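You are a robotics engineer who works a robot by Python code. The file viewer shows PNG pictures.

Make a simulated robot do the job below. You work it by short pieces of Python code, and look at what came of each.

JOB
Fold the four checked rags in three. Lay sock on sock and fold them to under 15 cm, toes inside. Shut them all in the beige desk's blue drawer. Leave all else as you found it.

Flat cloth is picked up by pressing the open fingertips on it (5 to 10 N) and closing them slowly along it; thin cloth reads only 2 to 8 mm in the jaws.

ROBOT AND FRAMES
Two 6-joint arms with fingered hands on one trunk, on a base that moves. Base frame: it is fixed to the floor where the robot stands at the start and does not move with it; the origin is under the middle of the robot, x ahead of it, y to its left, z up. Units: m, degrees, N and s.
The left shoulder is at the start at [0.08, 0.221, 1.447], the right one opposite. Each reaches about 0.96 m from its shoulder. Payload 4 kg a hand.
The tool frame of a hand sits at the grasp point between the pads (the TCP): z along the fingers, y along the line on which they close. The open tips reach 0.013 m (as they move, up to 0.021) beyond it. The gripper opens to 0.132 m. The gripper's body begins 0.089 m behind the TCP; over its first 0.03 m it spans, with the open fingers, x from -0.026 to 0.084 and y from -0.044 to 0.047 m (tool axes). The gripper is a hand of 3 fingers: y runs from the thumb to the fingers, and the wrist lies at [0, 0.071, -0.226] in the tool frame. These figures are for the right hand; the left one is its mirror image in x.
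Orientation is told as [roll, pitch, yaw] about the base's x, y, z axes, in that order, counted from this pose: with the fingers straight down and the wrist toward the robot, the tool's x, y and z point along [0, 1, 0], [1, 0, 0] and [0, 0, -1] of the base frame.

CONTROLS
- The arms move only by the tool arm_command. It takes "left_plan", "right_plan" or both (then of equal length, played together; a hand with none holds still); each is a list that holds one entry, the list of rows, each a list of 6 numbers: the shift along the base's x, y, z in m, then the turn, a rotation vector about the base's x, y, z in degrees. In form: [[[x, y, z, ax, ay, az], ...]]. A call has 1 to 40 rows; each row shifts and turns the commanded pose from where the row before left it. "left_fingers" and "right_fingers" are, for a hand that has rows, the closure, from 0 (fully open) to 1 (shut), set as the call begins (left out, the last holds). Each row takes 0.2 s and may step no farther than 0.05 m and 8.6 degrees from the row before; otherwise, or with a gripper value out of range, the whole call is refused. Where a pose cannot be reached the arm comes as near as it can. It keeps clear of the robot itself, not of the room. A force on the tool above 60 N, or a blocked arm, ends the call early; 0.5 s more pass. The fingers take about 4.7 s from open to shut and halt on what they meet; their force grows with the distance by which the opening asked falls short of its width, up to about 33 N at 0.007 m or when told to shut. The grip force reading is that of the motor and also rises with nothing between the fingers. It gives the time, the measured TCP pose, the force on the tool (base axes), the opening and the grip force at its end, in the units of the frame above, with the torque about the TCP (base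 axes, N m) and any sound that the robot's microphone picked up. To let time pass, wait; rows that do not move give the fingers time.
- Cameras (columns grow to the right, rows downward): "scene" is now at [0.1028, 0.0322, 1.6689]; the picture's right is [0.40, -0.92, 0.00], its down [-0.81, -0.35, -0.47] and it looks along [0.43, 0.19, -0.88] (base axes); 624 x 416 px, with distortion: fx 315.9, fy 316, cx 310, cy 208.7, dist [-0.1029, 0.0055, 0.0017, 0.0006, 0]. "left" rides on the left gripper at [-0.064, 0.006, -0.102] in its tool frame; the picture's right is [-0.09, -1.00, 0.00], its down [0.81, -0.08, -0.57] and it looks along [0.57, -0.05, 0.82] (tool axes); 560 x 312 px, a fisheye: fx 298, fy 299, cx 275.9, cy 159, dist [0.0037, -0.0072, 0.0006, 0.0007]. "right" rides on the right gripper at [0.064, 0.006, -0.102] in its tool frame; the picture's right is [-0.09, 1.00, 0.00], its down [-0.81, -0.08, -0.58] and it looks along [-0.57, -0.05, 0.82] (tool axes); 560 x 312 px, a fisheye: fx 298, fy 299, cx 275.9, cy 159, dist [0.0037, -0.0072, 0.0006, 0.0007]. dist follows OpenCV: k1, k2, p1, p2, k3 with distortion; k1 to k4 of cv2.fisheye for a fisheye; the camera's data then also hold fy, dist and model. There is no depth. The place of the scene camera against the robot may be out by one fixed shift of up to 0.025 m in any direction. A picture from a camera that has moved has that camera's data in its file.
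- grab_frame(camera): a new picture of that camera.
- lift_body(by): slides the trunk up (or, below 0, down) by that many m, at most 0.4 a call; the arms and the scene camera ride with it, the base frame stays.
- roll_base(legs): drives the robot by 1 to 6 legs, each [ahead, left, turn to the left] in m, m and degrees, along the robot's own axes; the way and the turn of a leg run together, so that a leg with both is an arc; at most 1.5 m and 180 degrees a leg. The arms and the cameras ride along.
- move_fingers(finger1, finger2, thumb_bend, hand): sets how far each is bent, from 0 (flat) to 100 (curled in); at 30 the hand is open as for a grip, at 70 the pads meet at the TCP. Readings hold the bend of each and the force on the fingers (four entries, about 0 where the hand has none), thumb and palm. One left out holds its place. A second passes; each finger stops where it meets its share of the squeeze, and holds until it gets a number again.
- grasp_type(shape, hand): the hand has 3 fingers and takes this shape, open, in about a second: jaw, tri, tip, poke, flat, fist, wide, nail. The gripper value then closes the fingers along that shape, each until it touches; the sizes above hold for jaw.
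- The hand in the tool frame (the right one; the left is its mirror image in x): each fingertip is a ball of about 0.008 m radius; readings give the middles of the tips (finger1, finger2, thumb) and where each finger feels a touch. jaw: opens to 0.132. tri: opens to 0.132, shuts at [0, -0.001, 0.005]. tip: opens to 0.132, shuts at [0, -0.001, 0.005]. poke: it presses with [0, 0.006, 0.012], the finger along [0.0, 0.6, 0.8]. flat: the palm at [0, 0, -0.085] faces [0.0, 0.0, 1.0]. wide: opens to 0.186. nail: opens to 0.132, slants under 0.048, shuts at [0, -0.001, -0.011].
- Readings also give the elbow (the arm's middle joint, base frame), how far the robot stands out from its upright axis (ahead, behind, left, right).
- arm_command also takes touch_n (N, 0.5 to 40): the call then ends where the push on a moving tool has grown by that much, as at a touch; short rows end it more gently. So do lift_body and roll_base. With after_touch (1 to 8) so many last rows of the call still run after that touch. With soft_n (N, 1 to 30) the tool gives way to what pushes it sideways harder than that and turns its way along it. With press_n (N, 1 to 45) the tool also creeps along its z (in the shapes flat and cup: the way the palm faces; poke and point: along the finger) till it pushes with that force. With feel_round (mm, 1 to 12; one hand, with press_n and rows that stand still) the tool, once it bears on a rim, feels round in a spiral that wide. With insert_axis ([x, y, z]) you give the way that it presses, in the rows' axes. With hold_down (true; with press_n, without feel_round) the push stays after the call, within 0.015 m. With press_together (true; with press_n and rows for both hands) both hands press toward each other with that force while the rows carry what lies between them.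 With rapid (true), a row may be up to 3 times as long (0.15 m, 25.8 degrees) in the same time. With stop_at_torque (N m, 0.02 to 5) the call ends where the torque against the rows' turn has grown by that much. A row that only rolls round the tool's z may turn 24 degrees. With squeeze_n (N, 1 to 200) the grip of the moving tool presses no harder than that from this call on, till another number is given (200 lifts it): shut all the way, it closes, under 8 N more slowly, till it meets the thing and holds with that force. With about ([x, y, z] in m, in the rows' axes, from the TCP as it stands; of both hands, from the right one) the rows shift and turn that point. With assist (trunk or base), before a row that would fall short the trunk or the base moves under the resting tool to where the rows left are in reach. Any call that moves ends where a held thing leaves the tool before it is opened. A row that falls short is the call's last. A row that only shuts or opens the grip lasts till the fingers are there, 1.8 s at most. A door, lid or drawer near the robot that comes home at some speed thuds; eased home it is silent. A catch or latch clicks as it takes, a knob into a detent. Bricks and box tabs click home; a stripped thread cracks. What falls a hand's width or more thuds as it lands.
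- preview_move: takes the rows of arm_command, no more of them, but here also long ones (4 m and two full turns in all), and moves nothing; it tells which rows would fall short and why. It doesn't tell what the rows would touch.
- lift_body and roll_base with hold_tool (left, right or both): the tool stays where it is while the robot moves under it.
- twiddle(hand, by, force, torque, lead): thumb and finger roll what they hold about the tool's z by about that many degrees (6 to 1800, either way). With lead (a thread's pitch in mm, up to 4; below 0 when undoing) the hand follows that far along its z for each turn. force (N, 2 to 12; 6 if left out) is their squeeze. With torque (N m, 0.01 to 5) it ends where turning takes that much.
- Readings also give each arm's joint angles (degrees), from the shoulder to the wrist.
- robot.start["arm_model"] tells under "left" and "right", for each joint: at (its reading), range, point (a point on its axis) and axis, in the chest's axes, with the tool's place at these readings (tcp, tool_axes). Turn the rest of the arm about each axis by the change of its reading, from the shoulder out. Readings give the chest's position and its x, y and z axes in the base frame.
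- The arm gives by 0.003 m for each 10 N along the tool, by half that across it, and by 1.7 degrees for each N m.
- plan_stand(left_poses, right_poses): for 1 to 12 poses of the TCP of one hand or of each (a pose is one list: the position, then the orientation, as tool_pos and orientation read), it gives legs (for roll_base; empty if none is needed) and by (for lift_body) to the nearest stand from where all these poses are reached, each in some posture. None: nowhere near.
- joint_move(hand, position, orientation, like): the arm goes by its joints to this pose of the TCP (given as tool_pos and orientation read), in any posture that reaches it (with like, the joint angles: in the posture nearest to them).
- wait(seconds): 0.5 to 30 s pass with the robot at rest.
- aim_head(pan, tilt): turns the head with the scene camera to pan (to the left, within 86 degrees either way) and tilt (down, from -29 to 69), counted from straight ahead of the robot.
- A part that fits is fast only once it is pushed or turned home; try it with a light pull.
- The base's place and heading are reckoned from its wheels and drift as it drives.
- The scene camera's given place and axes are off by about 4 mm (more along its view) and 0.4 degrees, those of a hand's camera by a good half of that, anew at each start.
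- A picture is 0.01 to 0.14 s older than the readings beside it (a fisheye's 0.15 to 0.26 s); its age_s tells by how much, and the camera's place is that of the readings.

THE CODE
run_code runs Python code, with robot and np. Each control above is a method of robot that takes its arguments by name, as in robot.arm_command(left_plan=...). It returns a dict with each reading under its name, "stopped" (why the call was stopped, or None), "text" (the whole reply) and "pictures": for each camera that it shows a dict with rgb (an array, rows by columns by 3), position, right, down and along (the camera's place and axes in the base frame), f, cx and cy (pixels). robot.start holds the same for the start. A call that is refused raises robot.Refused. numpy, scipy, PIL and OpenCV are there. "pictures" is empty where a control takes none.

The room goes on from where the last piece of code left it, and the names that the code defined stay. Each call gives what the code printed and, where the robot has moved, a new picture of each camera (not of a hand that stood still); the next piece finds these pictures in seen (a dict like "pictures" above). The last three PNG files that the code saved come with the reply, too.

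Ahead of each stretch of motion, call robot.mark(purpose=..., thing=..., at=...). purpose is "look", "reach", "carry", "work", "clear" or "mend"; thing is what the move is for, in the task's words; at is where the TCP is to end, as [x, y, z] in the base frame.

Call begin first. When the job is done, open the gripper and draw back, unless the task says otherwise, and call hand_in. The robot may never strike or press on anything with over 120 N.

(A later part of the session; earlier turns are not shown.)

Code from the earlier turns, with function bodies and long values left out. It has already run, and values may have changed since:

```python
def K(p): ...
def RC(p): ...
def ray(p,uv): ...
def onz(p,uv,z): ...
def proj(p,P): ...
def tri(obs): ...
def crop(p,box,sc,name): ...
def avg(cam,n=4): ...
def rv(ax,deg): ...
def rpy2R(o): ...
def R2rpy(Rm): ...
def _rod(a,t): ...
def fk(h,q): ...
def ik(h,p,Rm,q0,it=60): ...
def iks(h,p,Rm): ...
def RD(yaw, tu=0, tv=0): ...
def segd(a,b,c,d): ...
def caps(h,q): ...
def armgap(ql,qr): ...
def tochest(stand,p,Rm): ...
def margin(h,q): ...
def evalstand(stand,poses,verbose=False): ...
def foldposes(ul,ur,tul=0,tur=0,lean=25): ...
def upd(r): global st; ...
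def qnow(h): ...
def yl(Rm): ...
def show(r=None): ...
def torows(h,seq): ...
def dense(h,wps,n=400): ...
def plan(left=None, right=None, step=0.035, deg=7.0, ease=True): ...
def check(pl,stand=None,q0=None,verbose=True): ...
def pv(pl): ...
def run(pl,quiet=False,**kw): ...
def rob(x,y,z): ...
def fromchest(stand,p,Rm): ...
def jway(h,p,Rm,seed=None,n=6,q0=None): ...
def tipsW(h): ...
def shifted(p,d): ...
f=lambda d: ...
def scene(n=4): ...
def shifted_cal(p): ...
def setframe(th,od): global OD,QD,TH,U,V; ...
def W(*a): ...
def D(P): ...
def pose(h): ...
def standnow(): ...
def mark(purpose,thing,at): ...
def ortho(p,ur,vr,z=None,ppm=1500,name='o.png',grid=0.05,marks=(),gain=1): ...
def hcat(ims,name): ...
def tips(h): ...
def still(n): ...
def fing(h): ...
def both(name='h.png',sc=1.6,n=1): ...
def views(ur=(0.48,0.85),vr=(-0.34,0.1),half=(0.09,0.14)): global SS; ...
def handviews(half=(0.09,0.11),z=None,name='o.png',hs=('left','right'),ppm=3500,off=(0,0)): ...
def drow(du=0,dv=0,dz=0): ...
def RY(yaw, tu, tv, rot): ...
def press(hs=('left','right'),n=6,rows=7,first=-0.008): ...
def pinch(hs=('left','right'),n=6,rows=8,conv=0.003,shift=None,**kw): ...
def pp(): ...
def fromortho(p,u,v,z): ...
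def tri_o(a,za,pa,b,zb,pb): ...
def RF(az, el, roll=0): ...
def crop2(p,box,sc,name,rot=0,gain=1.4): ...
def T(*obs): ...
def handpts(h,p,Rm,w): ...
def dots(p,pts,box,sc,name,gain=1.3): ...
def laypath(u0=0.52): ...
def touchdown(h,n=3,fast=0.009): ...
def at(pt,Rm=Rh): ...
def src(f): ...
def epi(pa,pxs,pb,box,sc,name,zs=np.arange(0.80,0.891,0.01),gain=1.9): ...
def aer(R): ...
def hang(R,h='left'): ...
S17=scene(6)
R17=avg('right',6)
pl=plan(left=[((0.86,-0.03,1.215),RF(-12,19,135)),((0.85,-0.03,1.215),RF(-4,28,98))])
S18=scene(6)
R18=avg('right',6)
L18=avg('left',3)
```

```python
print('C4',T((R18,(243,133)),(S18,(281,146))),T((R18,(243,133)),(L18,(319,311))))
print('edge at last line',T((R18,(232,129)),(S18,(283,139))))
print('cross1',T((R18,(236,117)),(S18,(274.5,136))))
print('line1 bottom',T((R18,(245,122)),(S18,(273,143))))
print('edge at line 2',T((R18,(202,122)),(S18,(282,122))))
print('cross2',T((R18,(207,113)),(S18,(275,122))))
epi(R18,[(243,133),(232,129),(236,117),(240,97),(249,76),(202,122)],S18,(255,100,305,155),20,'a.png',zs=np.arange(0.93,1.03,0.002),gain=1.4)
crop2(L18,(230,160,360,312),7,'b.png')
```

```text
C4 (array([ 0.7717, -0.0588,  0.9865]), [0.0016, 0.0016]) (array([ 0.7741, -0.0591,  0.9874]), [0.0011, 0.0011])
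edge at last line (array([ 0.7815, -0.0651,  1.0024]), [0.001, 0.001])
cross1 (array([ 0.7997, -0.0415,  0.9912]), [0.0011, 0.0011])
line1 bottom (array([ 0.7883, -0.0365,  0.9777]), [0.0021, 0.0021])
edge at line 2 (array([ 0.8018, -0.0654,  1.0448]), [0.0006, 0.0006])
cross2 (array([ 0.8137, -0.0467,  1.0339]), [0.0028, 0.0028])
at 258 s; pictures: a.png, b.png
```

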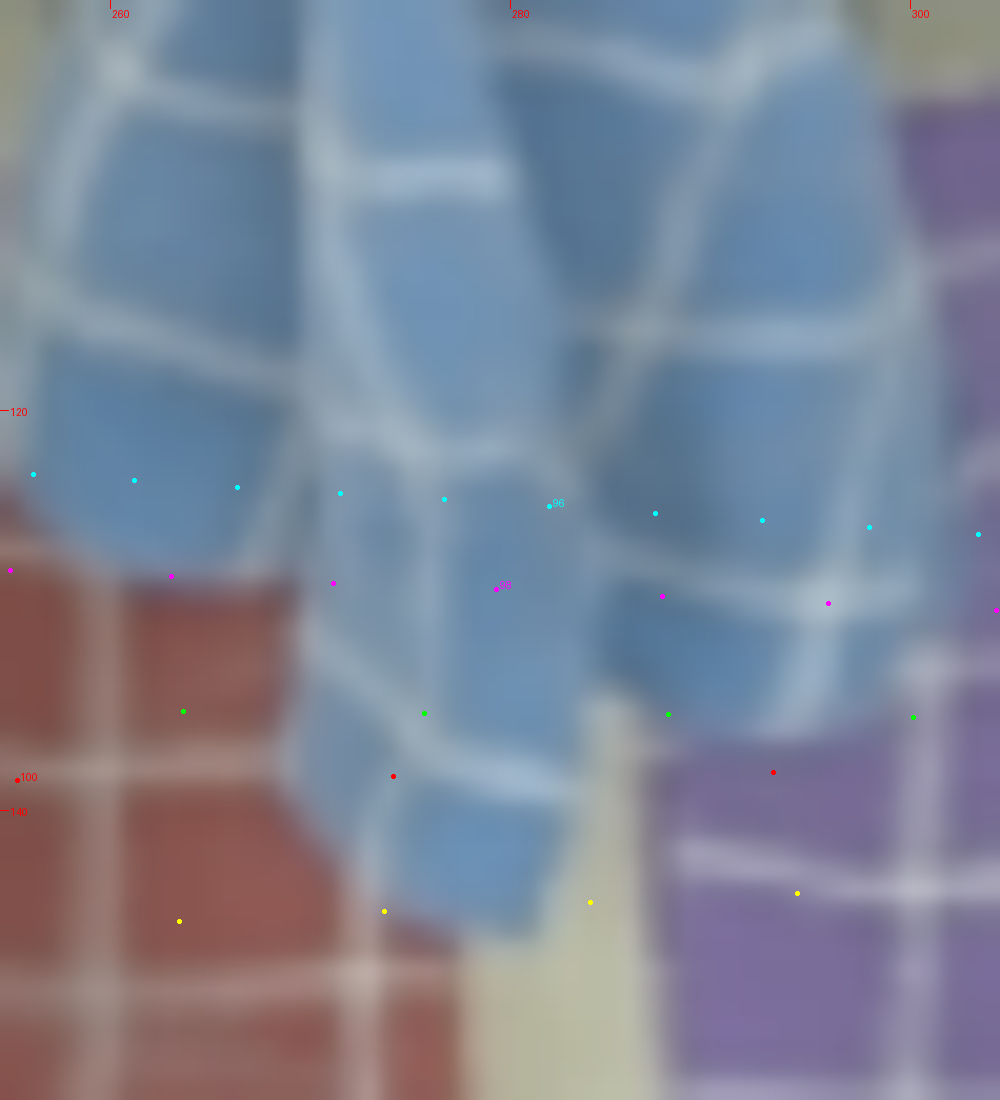

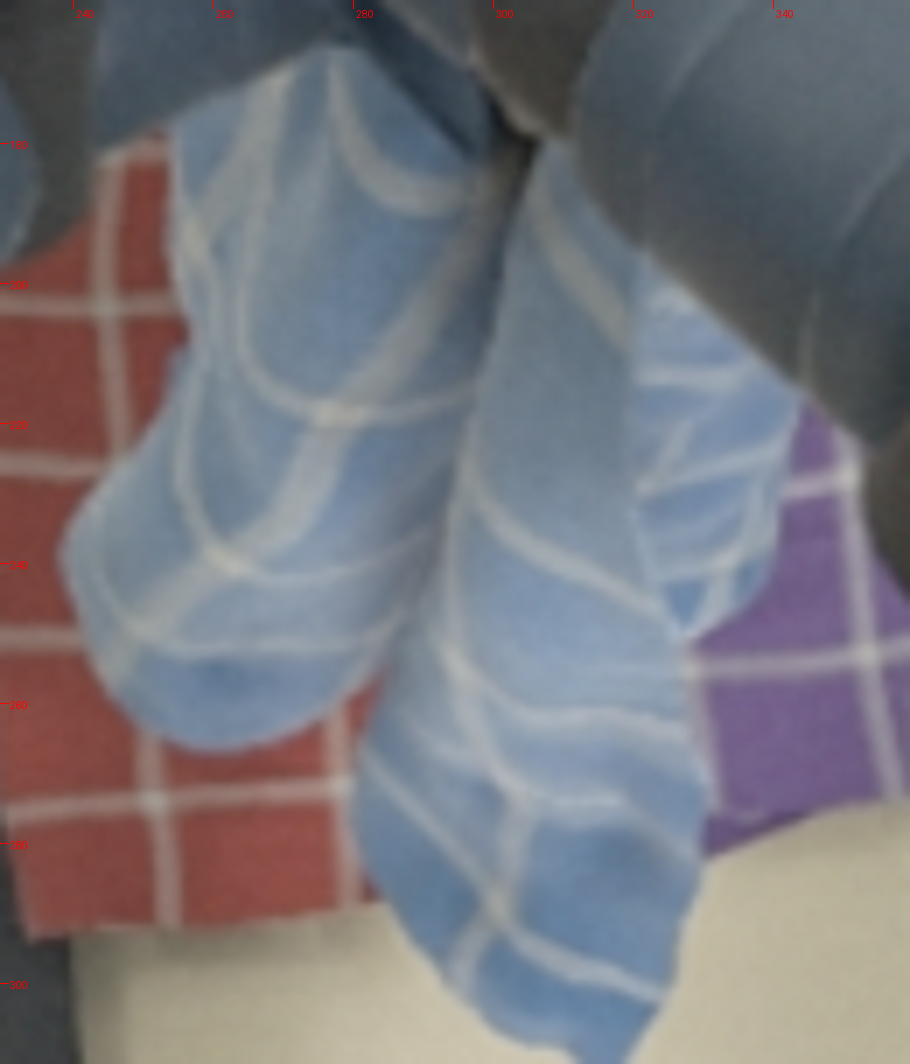

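```python
Rg=RF(56,18,66);pg=np.array([0.788,-0.057,1.000])
pl=plan(right=[((0.735,-0.22,1.02),RF(57,17,40)),(pg-0.05*Rg[:,2],Rg)],step=0.04)
check(pl)
mark('reach','blue rag (second corner)',pg)
r=run(pl)
S19=scene(4);R19=avg('right',4);L19=avg('left',3)
crop2(R19,(130,0,430,260),4,'a.png',gain=1.6)
crop2(S19,(245,90,345,180),9,'b.png',gain=1.4)
print(proj(R19,W(*pg)),proj(R19,W(0.773,-0.059,0.987)))
```

```text
rows 11 {'right': {'margin': 0, 'err': 0.0789, 'jump': 30, 'q': [-18.0, -9.0, 103.0, 54.0, -4.0, 172.0]}} gap 0.171 max u 0.791
l [ 0.8502 -0.0302  1.2154] [ 73.5 -62.1   7.2] F [ 0.4 -0.3  2. ] w 0.0 g 13.6 q [ -6.  14. 125.  37. -84.  77.]
r [ 0.7587 -0.1011  1.0151] [-166.   -31.9  -69.4] F [ 3.4  0.2 -0.1] w 0.0359 g 0.0 q [-17. -10. 104.  70.  -5. 170.]
[[275.1296  93.6559]] [[304.9953  79.7227]]
at 261 s; pictures: scene, right, a.png, b.png
```

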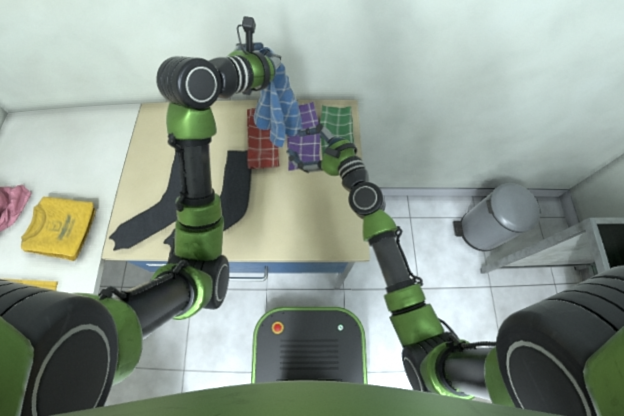

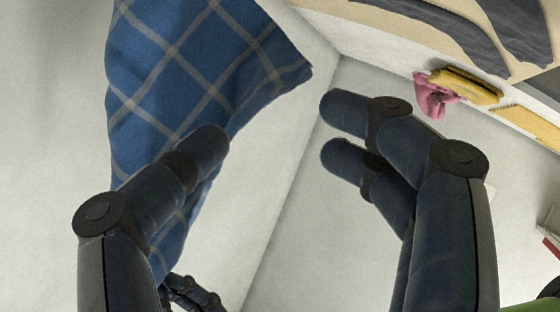

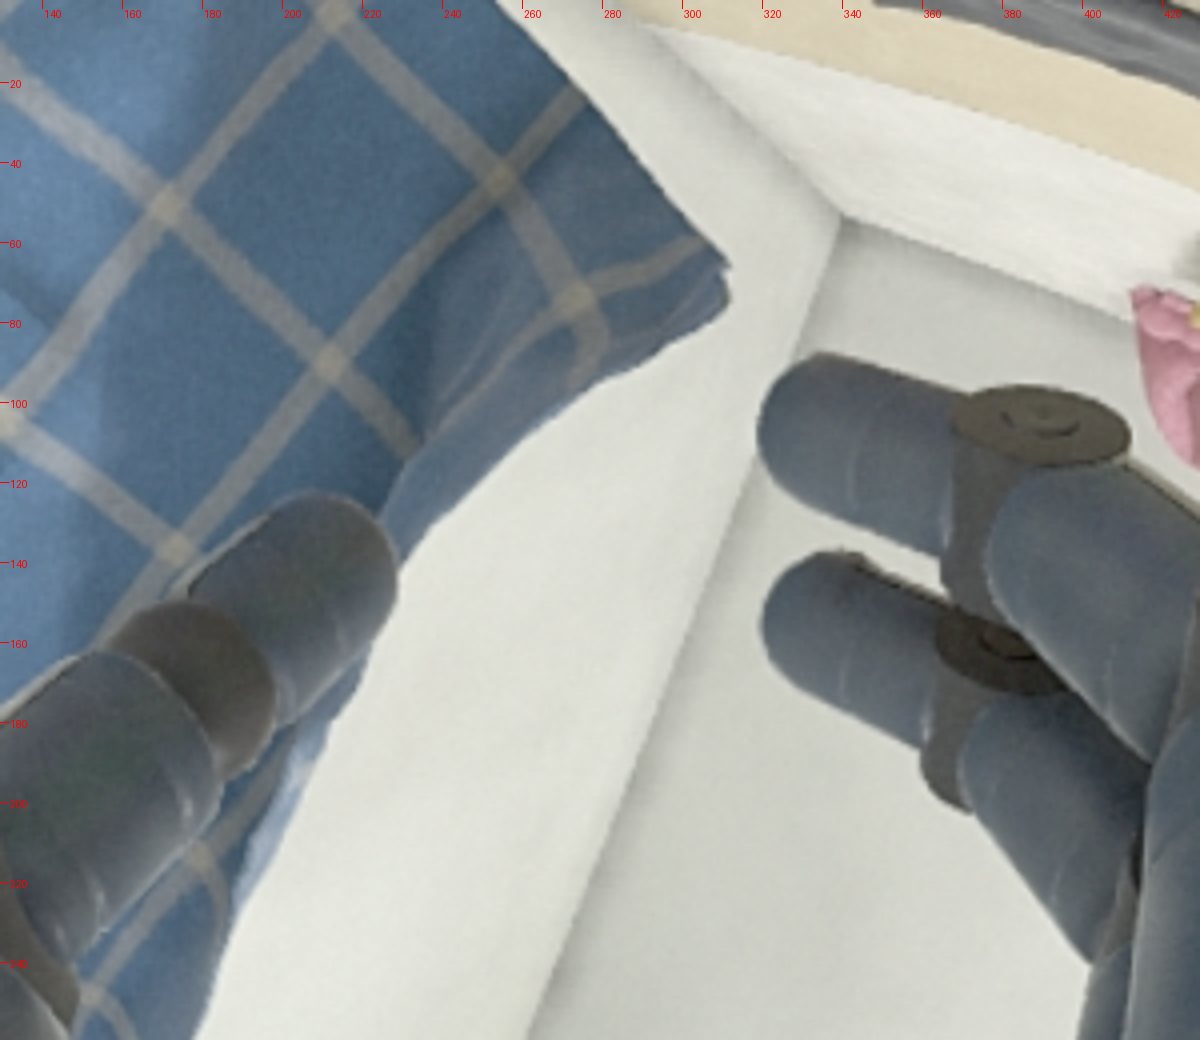

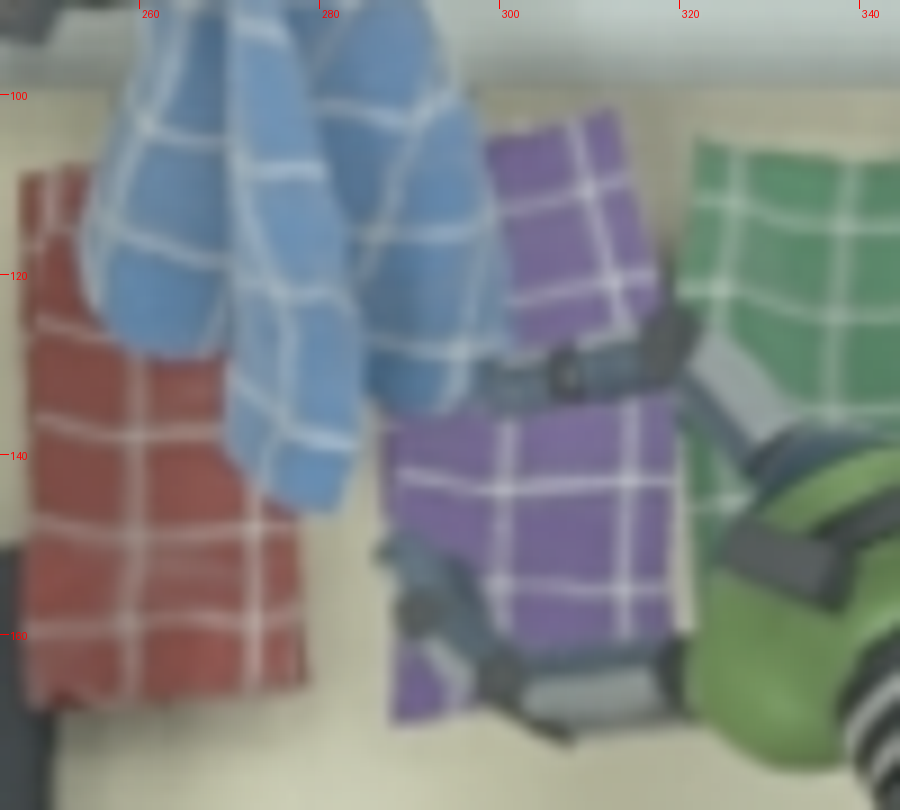

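```python
print(aer(pose('right')[1]),pose('right')[1].round(2))
c4,_=T((R19,(311,76)),(S19,(281,146)));e1,_=T((R19,(272,98)),(S19,(283.5,139)));x1,_=T((R19,(273,74)),(S19,(274.5,136)));b1,_=T((R19,(303,59)),(S19,(273,143)))
print(c4,e1,x1,b1)
stand=standnow()
for az in (60,68,76,84):
  for el in (5,15,25):
    out=[]
    for roll in (66,75,85,95,105):
        q,e=ik('right',*tochest(stand,np.array([0.788,-0.057,1.0]),RF(az,el,roll)),[-17,-5,100,110,-20,150])
        out.append('%3d(%4d,%4d)'%(margin('right',q),q[3],q[4]) if e<1e-3 else '      x       ')
    print(az,el,' '.join(out))
```

```text
[56.4 17.4 64.8] [[ 0.21 -0.82  0.53]
 [-0.46  0.39  0.79]
 [-0.86 -0.41 -0.3 ]]
[ 0.771  -0.058   0.9841] [ 0.7827 -0.0662  1.0011] [ 0.8006 -0.041   0.9895] [ 0.7879 -0.0357  0.9747]
60 5       x              x              x              x              x       
60 15  34( 129,  -5)       x              x              x              x       
60 25       x              x              x              x              x       
68 5  24( 139, -24)  34( 129, -17)  12( 103, -12)       x              x       
68 15  32( 102, -16)       x              x              x              x       
68 25       x              x              x              x              x       
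76 5  39( 124, -33)  31( 114, -27)   7(  97, -24)       x              x       
76 15  28(  98, -28)   6(  83, -25)       x              x              x       
76 25   5(  69, -28)       x              x              x              x       
84 5  40( 117, -43)  25( 108, -38)   6(  95, -34)       x              x       
84 15  27(  97, -39)  10(  86, -35)       x              x              x       
84 25  12(  76, -38)       x              x              x              x
at 261 s; pictures: none, as the robot has not moved
```

```python
Rg=RF(72,6,83);pg=np.array([0.7915,-0.059,0.9975])
pl=plan(right=[(pg-0.036*Rg[:,2],RF(70,7,79)),(pg,Rg)],step=0.015,deg=5)
q,e,g=check(pl);r=pv(pl)
if e<1e-3 and 'every row' in r['text']:
    r=run(pl,right_fingers=0.62)
    S20=scene(3);R20=avg('right',3)
    crop2(R20,(130,0,430,260),4,'a.png',gain=1.6)
    crop2(S20,(245,90,345,180),9,'b.png',gain=1.4)
```

```text
rows 8 {'right': {'margin': 10, 'err': 0.0002, 'jump': 10, 'q': [-14.0, 2.0, 84.0, 101.0, -19.0, 159.0]}} gap 0.166 max u 0.820
every row is in reach
right fingertips at the last pose, as now bent (base frame): [[0.732, 0.238, 0.983], [0.728, 0.241, 1.006], [0.784, 0.242, 1.001]]
l [ 0.8503 -0.0301  1.2153] [ 73.5 -62.1   7.2] F [ 0.3 -0.2  2.1] w 0.0 g 13.9 q [ -6.  14. 125.  37. -84.  77.]
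r [ 0.7922 -0.0591  0.9977] [-175.   -18.   -83.4] F [4.6 0.6 0. ] w 0.0489 g 0.0 q [-14.   2.  85.  99. -19. 160.]
at 263 s; pictures: scene, right, a.png, b.png
```

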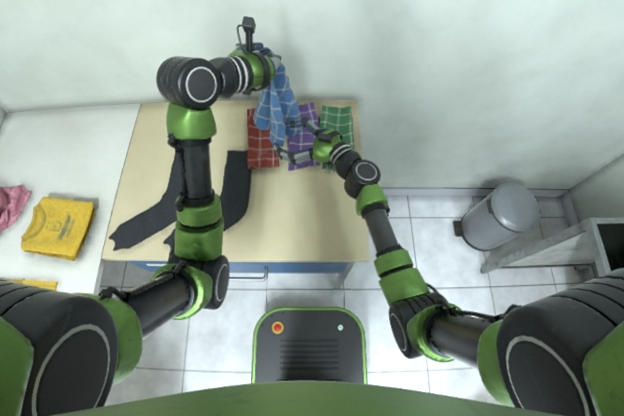

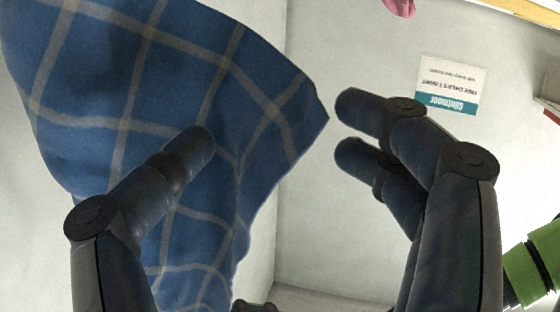

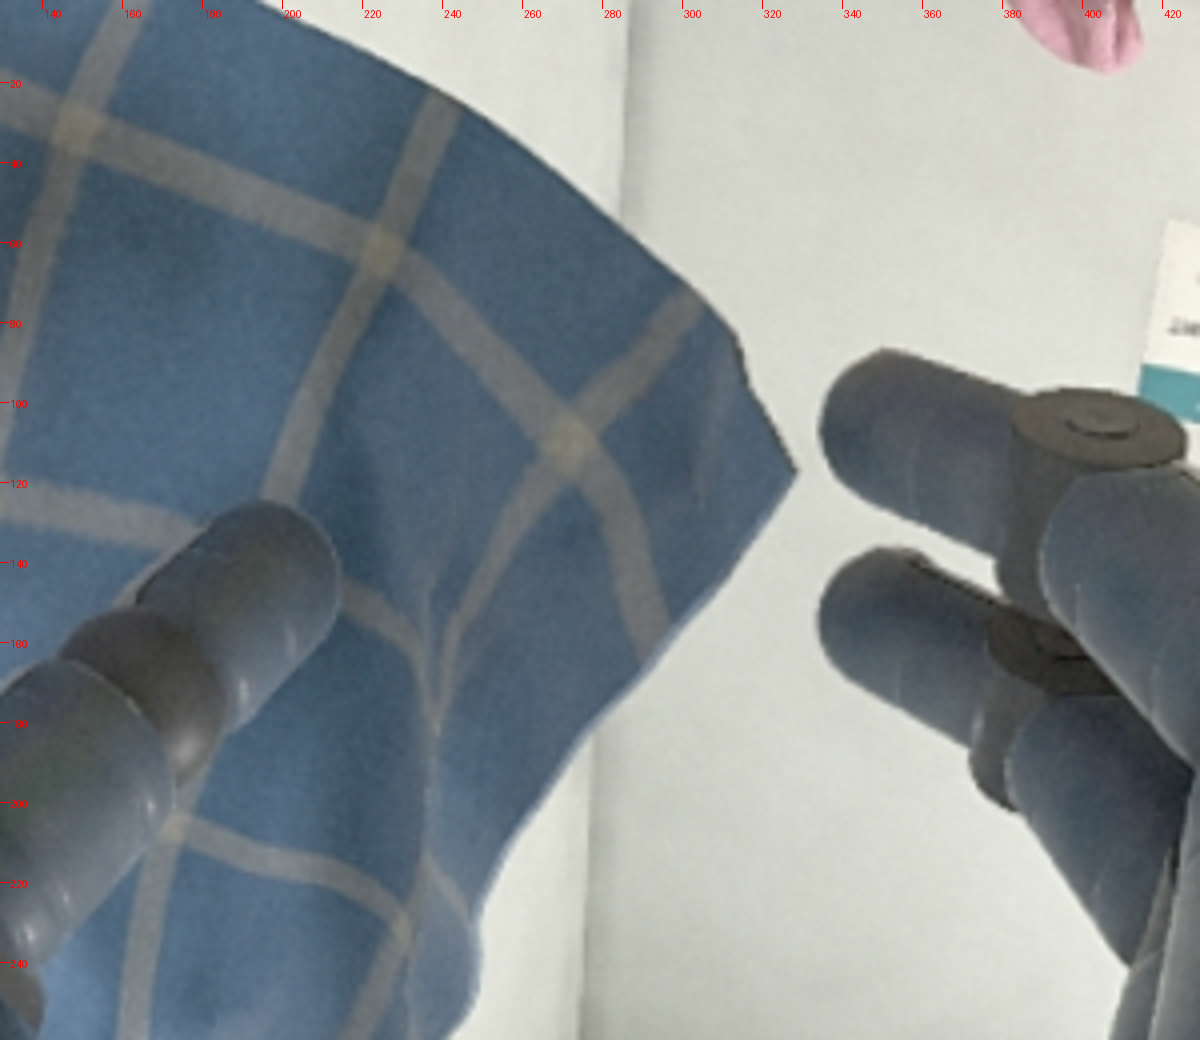

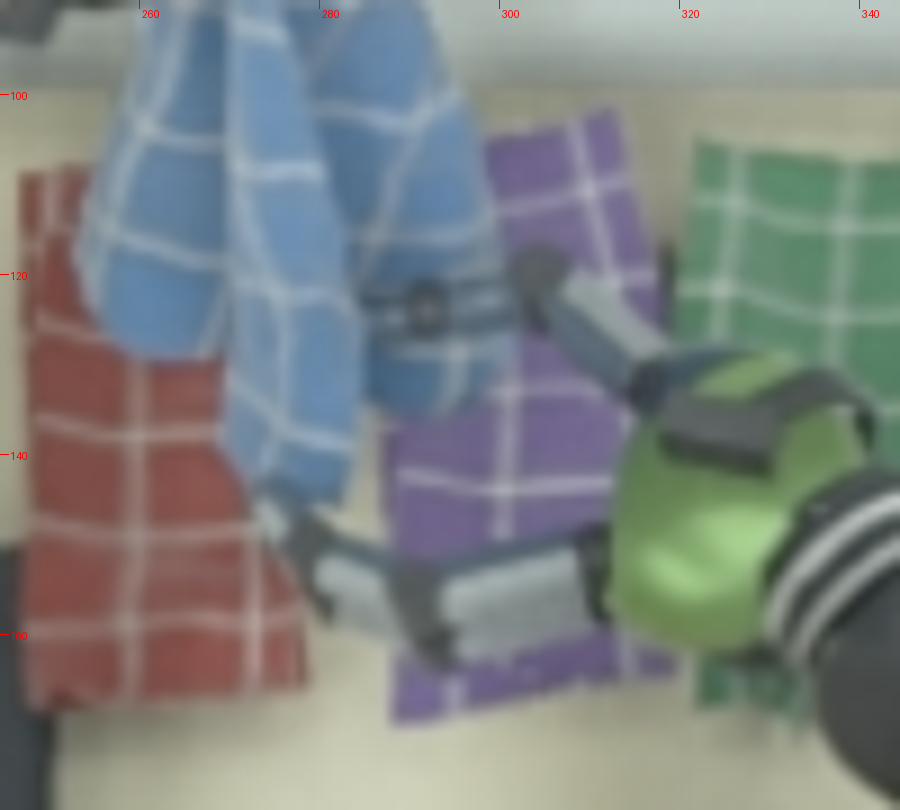

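```python
d=Rg[:,2]*0.002
r=upd(robot.arm_command(right_plan=[[drow(*d)]*2+[drow()]*7],right_fingers=1,squeeze_n=14));show(r)
R21=avg('right',3);crop2(R21,(130,0,430,260),4,'a.png',gain=1.6)
S21=scene(3);crop2(S21,(235,30,345,180),6,'b.png',gain=1.4)
```

```text
l [ 0.8503 -0.0301  1.2153] [ 73.5 -62.1   7.2] F [ 0.3 -0.3  2.2] w 0.0 g 14.5 q [ -6.  14. 125.  37. -84.  77.]
r [ 0.7933 -0.0549  0.9972] [-175.   -18.   -83.3] F [4.5 0.5 0.3] w 0.0 g 10.5 q [-15.   2.  84. 100. -18. 160.]
at 266 s; pictures: scene, right, a.png, b.png
```

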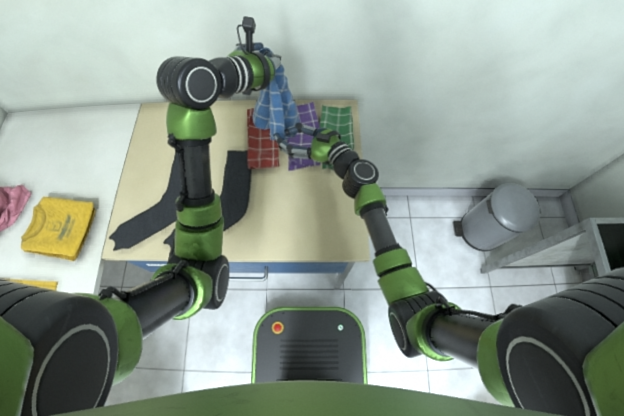

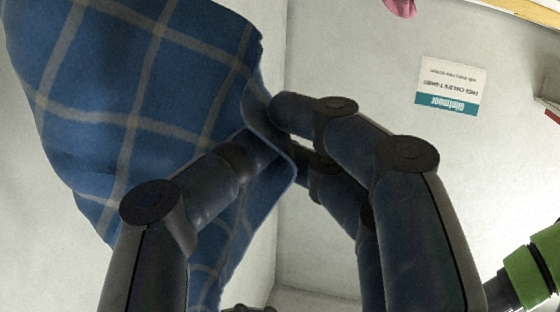

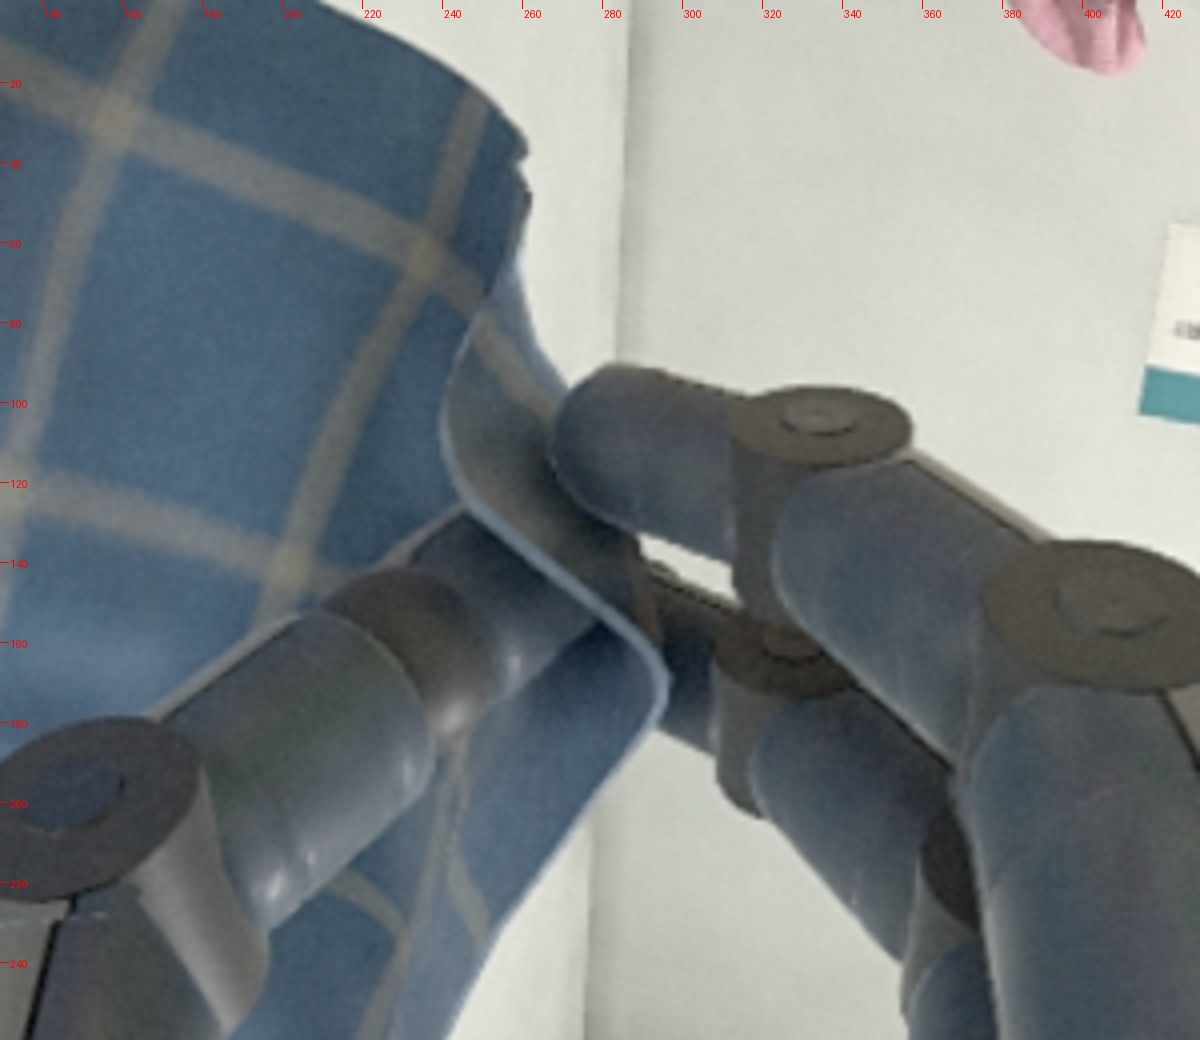

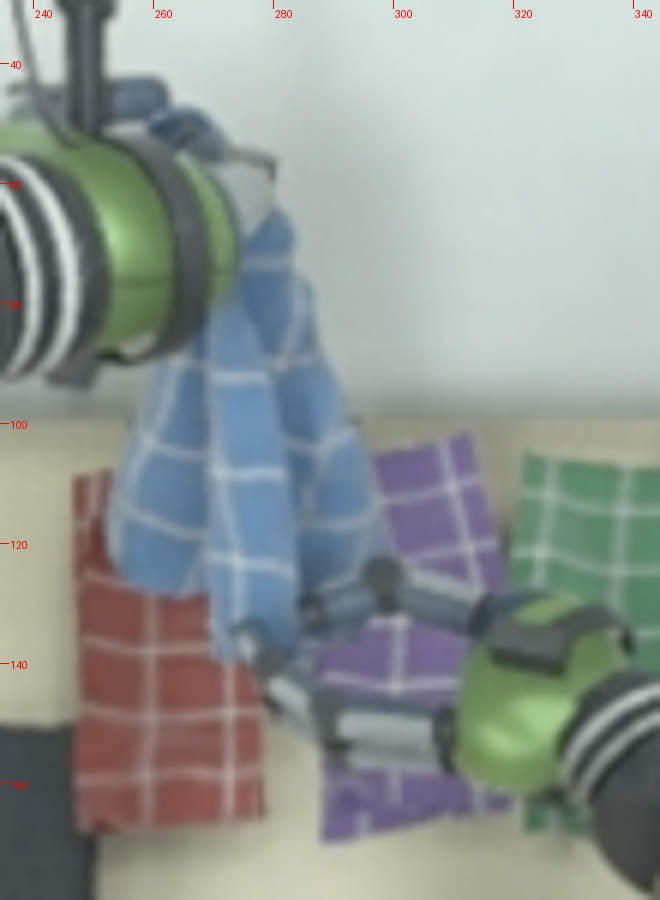

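```python
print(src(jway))
RLh=RD(90,-20,12);RRh=RD(-140,-5,-25)
pLh=np.array([0.70,0.0,1.12]);pRh=np.array([0.70,-0.25,1.12])
wl=jway('left',pLh,RLh,n=4);wr=jway('right',pRh,RRh,n=4,seed=[-10,10,100,0,-80,150])
for a,b in zip(wl,wr): print(np.round(a[0],3),aer(a[1]),np.round(b[0],3),aer(b[1]),round(np.linalg.norm(a[0]-b[0]),3))
pl=plan(left=wl,right=wr);check(pl);pv(pl)
```

```text
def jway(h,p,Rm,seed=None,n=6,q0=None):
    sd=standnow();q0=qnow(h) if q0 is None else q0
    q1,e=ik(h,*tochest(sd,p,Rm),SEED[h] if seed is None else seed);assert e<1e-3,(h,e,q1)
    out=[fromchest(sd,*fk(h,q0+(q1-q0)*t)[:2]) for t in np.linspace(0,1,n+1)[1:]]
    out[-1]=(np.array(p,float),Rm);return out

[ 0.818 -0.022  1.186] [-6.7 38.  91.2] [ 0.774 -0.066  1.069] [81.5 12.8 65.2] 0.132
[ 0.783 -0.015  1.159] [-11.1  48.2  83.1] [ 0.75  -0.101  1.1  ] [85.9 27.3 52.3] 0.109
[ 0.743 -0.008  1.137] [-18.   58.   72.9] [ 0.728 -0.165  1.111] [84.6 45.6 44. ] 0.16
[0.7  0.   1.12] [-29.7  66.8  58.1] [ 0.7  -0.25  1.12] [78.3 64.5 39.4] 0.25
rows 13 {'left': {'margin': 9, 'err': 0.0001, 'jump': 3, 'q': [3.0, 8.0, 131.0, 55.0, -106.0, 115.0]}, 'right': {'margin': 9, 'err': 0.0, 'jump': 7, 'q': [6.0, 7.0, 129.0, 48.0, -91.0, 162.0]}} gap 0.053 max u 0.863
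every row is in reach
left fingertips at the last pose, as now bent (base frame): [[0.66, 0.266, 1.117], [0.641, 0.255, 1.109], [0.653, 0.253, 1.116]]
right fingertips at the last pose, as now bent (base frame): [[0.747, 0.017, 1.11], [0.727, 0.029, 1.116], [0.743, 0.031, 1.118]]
at 266 s; pictures: scene
```

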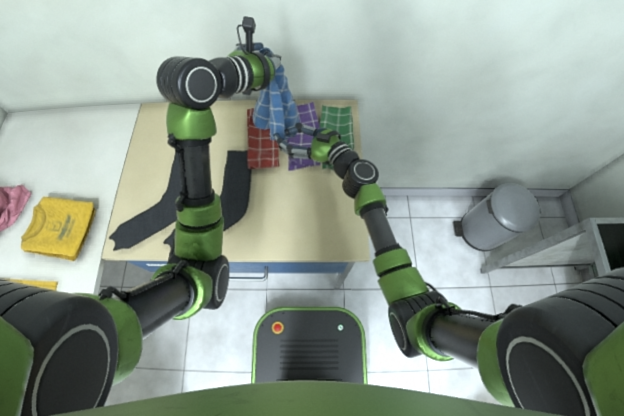

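```python
PL=[(0.818,-0.022,1.208),(0.783,-0.012,1.19),(0.743,-0.005,1.16),(0.70,0,1.12)]
PR=[(0.775,-0.14,1.02),(0.752,-0.20,1.056),(0.727,-0.237,1.095),(0.70,-0.25,1.12)]
pl=plan(left=[(p,w[1]) for p,w in zip(PL,wl)],right=[(p,w[1]) for p,w in zip(PR,wr)],step=0.03)
print([round(np.linalg.norm(a[0]-b[0]),3) for a,b in zip(pl['left'],pl['right'])])
q,e,g=check(pl);r=pv(pl)
if e<1e-3 and 'every row' in r['text']:
    mark('work','blue rag (spread it)',(0.70,-0.25,1.12))
    r=run(pl)
    S22=scene(3);crop2(S22,(190,50,430,250),5,'a.png',gain=1.4)
```

```text
[np.float64(0.226), np.float64(0.224), np.float64(0.225), np.float64(0.227), np.float64(0.229), np.float64(0.231), np.float64(0.233), np.float64(0.236), np.float64(0.24), np.float64(0.242), np.float64(0.245), np.float64(0.249), np.float64(0.25)]
rows 13 {'left': {'margin': 9, 'err': 0.0001, 'jump': 4, 'q': [3.0, 8.0, 131.0, 55.0, -106.0, 115.0]}, 'right': {'margin': 10, 'err': 0.0, 'jump': 9, 'q': [6.0, 7.0, 129.0, 48.0, -91.0, 162.0]}} gap 0.164 max u 0.863
every row is in reach
left fingertips at the last pose, as now bent (base frame): [[0.66, 0.266, 1.117], [0.641, 0.256, 1.108], [0.653, 0.253, 1.116]]
right fingertips at the last pose, as now bent (base frame): [[0.747, 0.017, 1.11], [0.727, 0.029, 1.116], [0.743, 0.031, 1.118]]
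l [ 0.6992 -0.0005  1.1198] [ 90.1 -19.7  12.1] F [-0.  -3.9  1.5] w 0.0 g 14.1 q [   3.    8.  131.   55. -106.  115.]
r [ 0.6993 -0.2495  1.1206] [-140.    -4.9  -25.1] F [ 2.3  4.3 -0.3] w 0.0 g 13.8 q [  6.   7. 129.  48. -91. 162.]
at 271 s; pictures: scene, right, left, a.png
```

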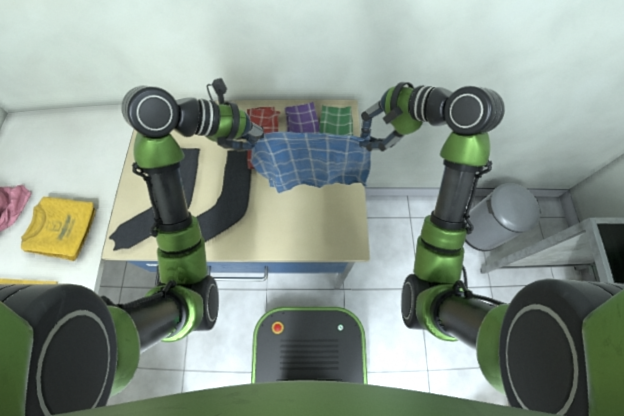

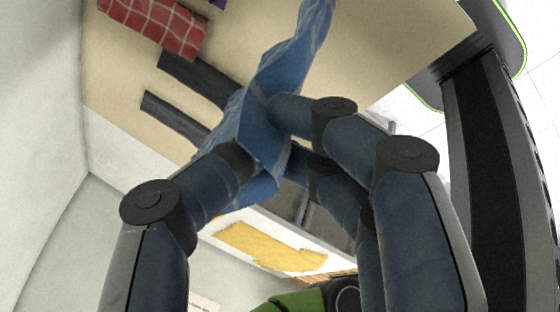

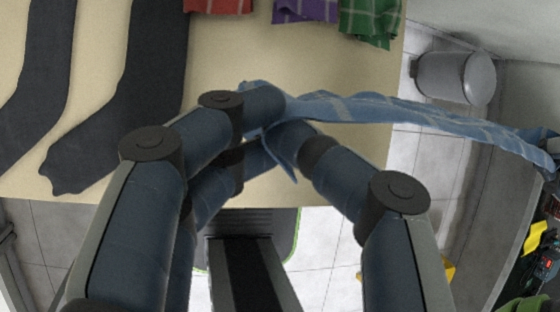

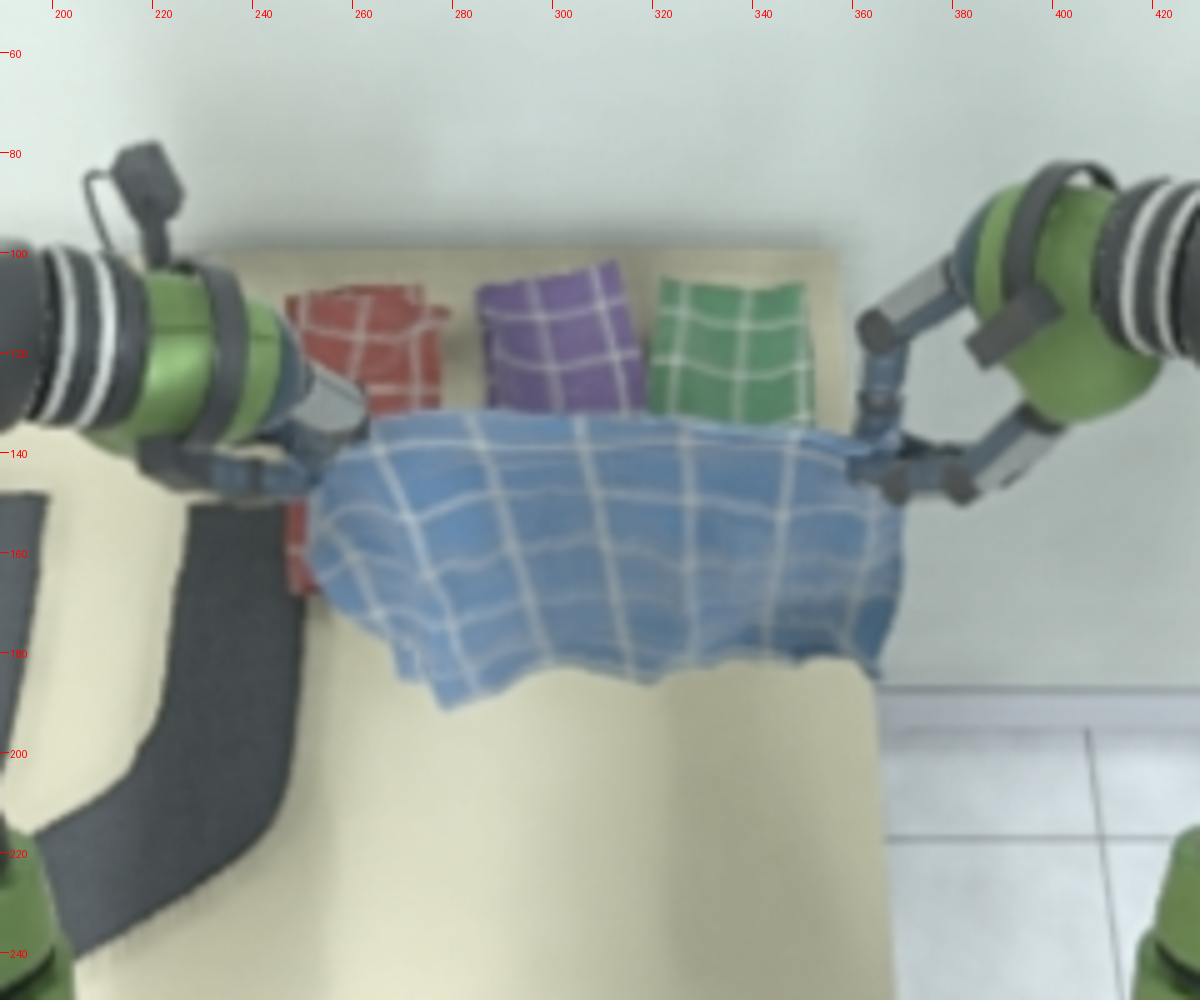

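```python
S22=scene(6);crop2(S22,(235,120,385,200),10,'a.png',gain=1.4)
R22=avg('right',4);crop2(R22,(170,0,380,230),5,'b.png',gain=1.6)
L22=avg('left',4);crop2(L22,(180,50,560,230),4,'c.png',gain=1.6)
```

```text
at 271 s; pictures: a.png, b.png, c.png
```

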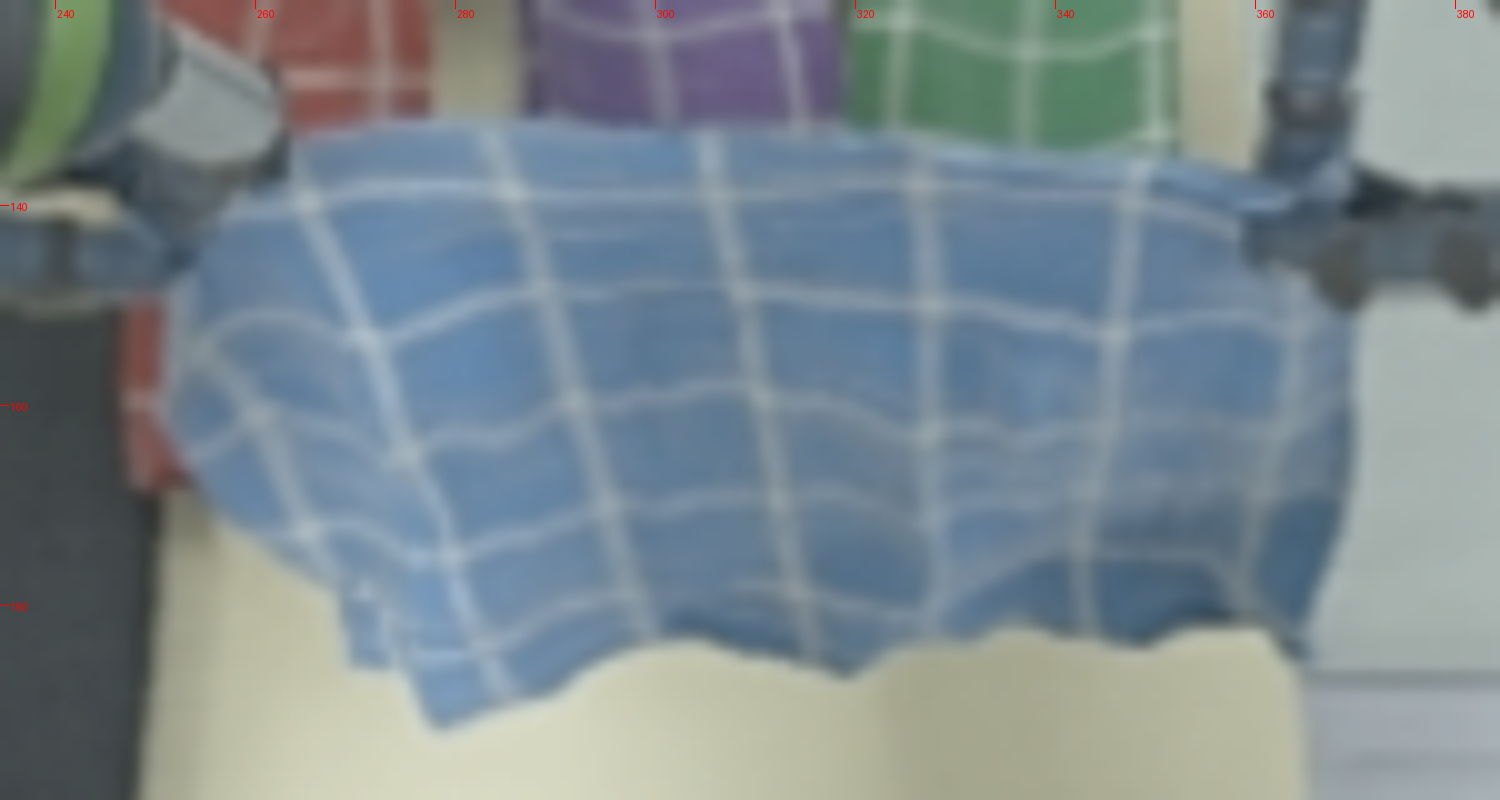

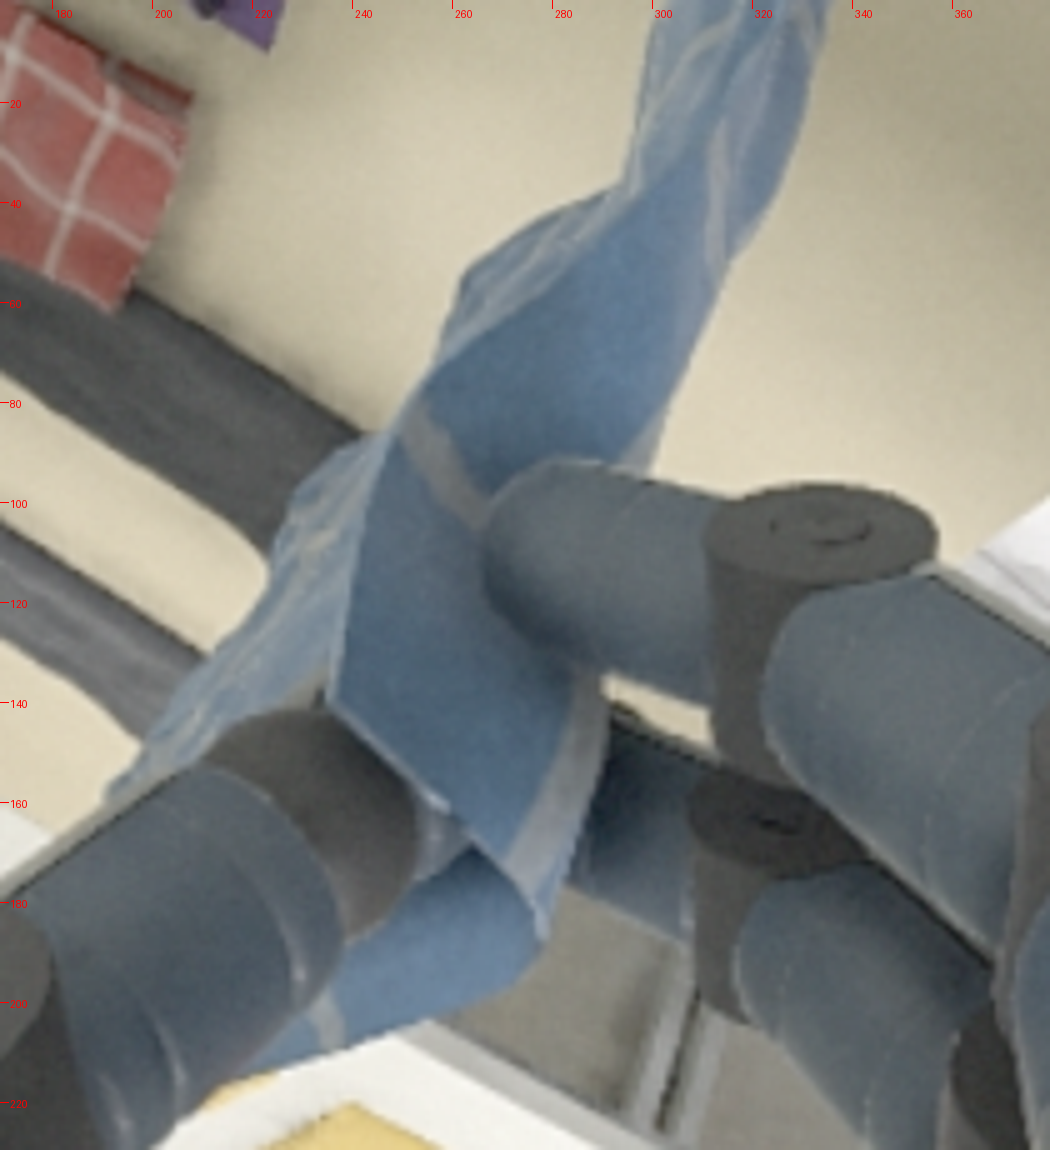

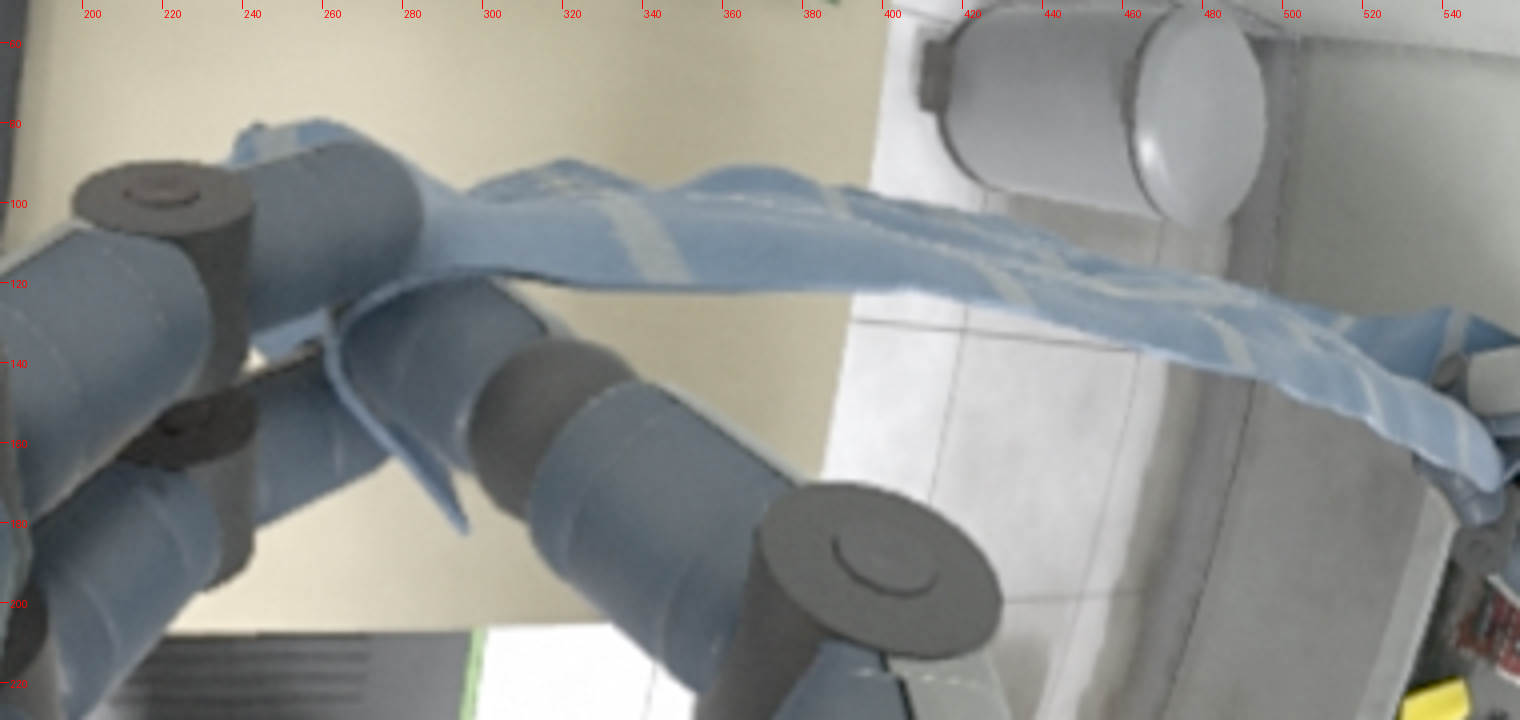

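```python
vl,vr=-0.003,-0.247
WP=[(0.58,1.09,0,95,-140),(0.497,1.045,15,100,-135),(0.505,1.012,15,100,-135),(0.57,0.965,14,98,-137),(0.68,0.885,12,92,-140),(0.742,0.835,10,88,-142)]
pl=plan(left=[((u,vl,z),RD(yl,tu,12)) for u,z,tu,yl,yr in WP],right=[((u,vr,z),RD(yr,tu,-15)) for u,z,tu,yl,yr in WP],step=0.03)
q,e,g=check(pl);r=pv(pl)
```

```text
rows 20 {'left': {'margin': 0, 'err': 0.021, 'jump': 9, 'q': [2.0, 20.0, 64.0, 52.0, -97.0, 89.0]}, 'right': {'margin': 1, 'err': 0.0, 'jump': 7, 'q': [0.0, 11.0, 79.0, 40.0, -69.0, 139.0]}} gap 0.177 max u 0.845
left hand would fall short: row 5, 6, 8 (row 5: joint 5 at its end (1 is at the shoulder); short by 0.01 m and 2.0 degrees; another posture of the arm reaches the last pose; with assist the robot looks for a place from which the rows are in reach)
left fingertips at the last pose, as now bent (base frame): [[0.699, 0.277, 0.826], [0.677, 0.269, 0.829], [0.691, 0.266, 0.831]]
right fingertips at the last pose, as now bent (base frame): [[0.785, 0.033, 0.826], [0.765, 0.046, 0.832], [0.78, 0.047, 0.83]]
at 271 s; pictures: scene
```

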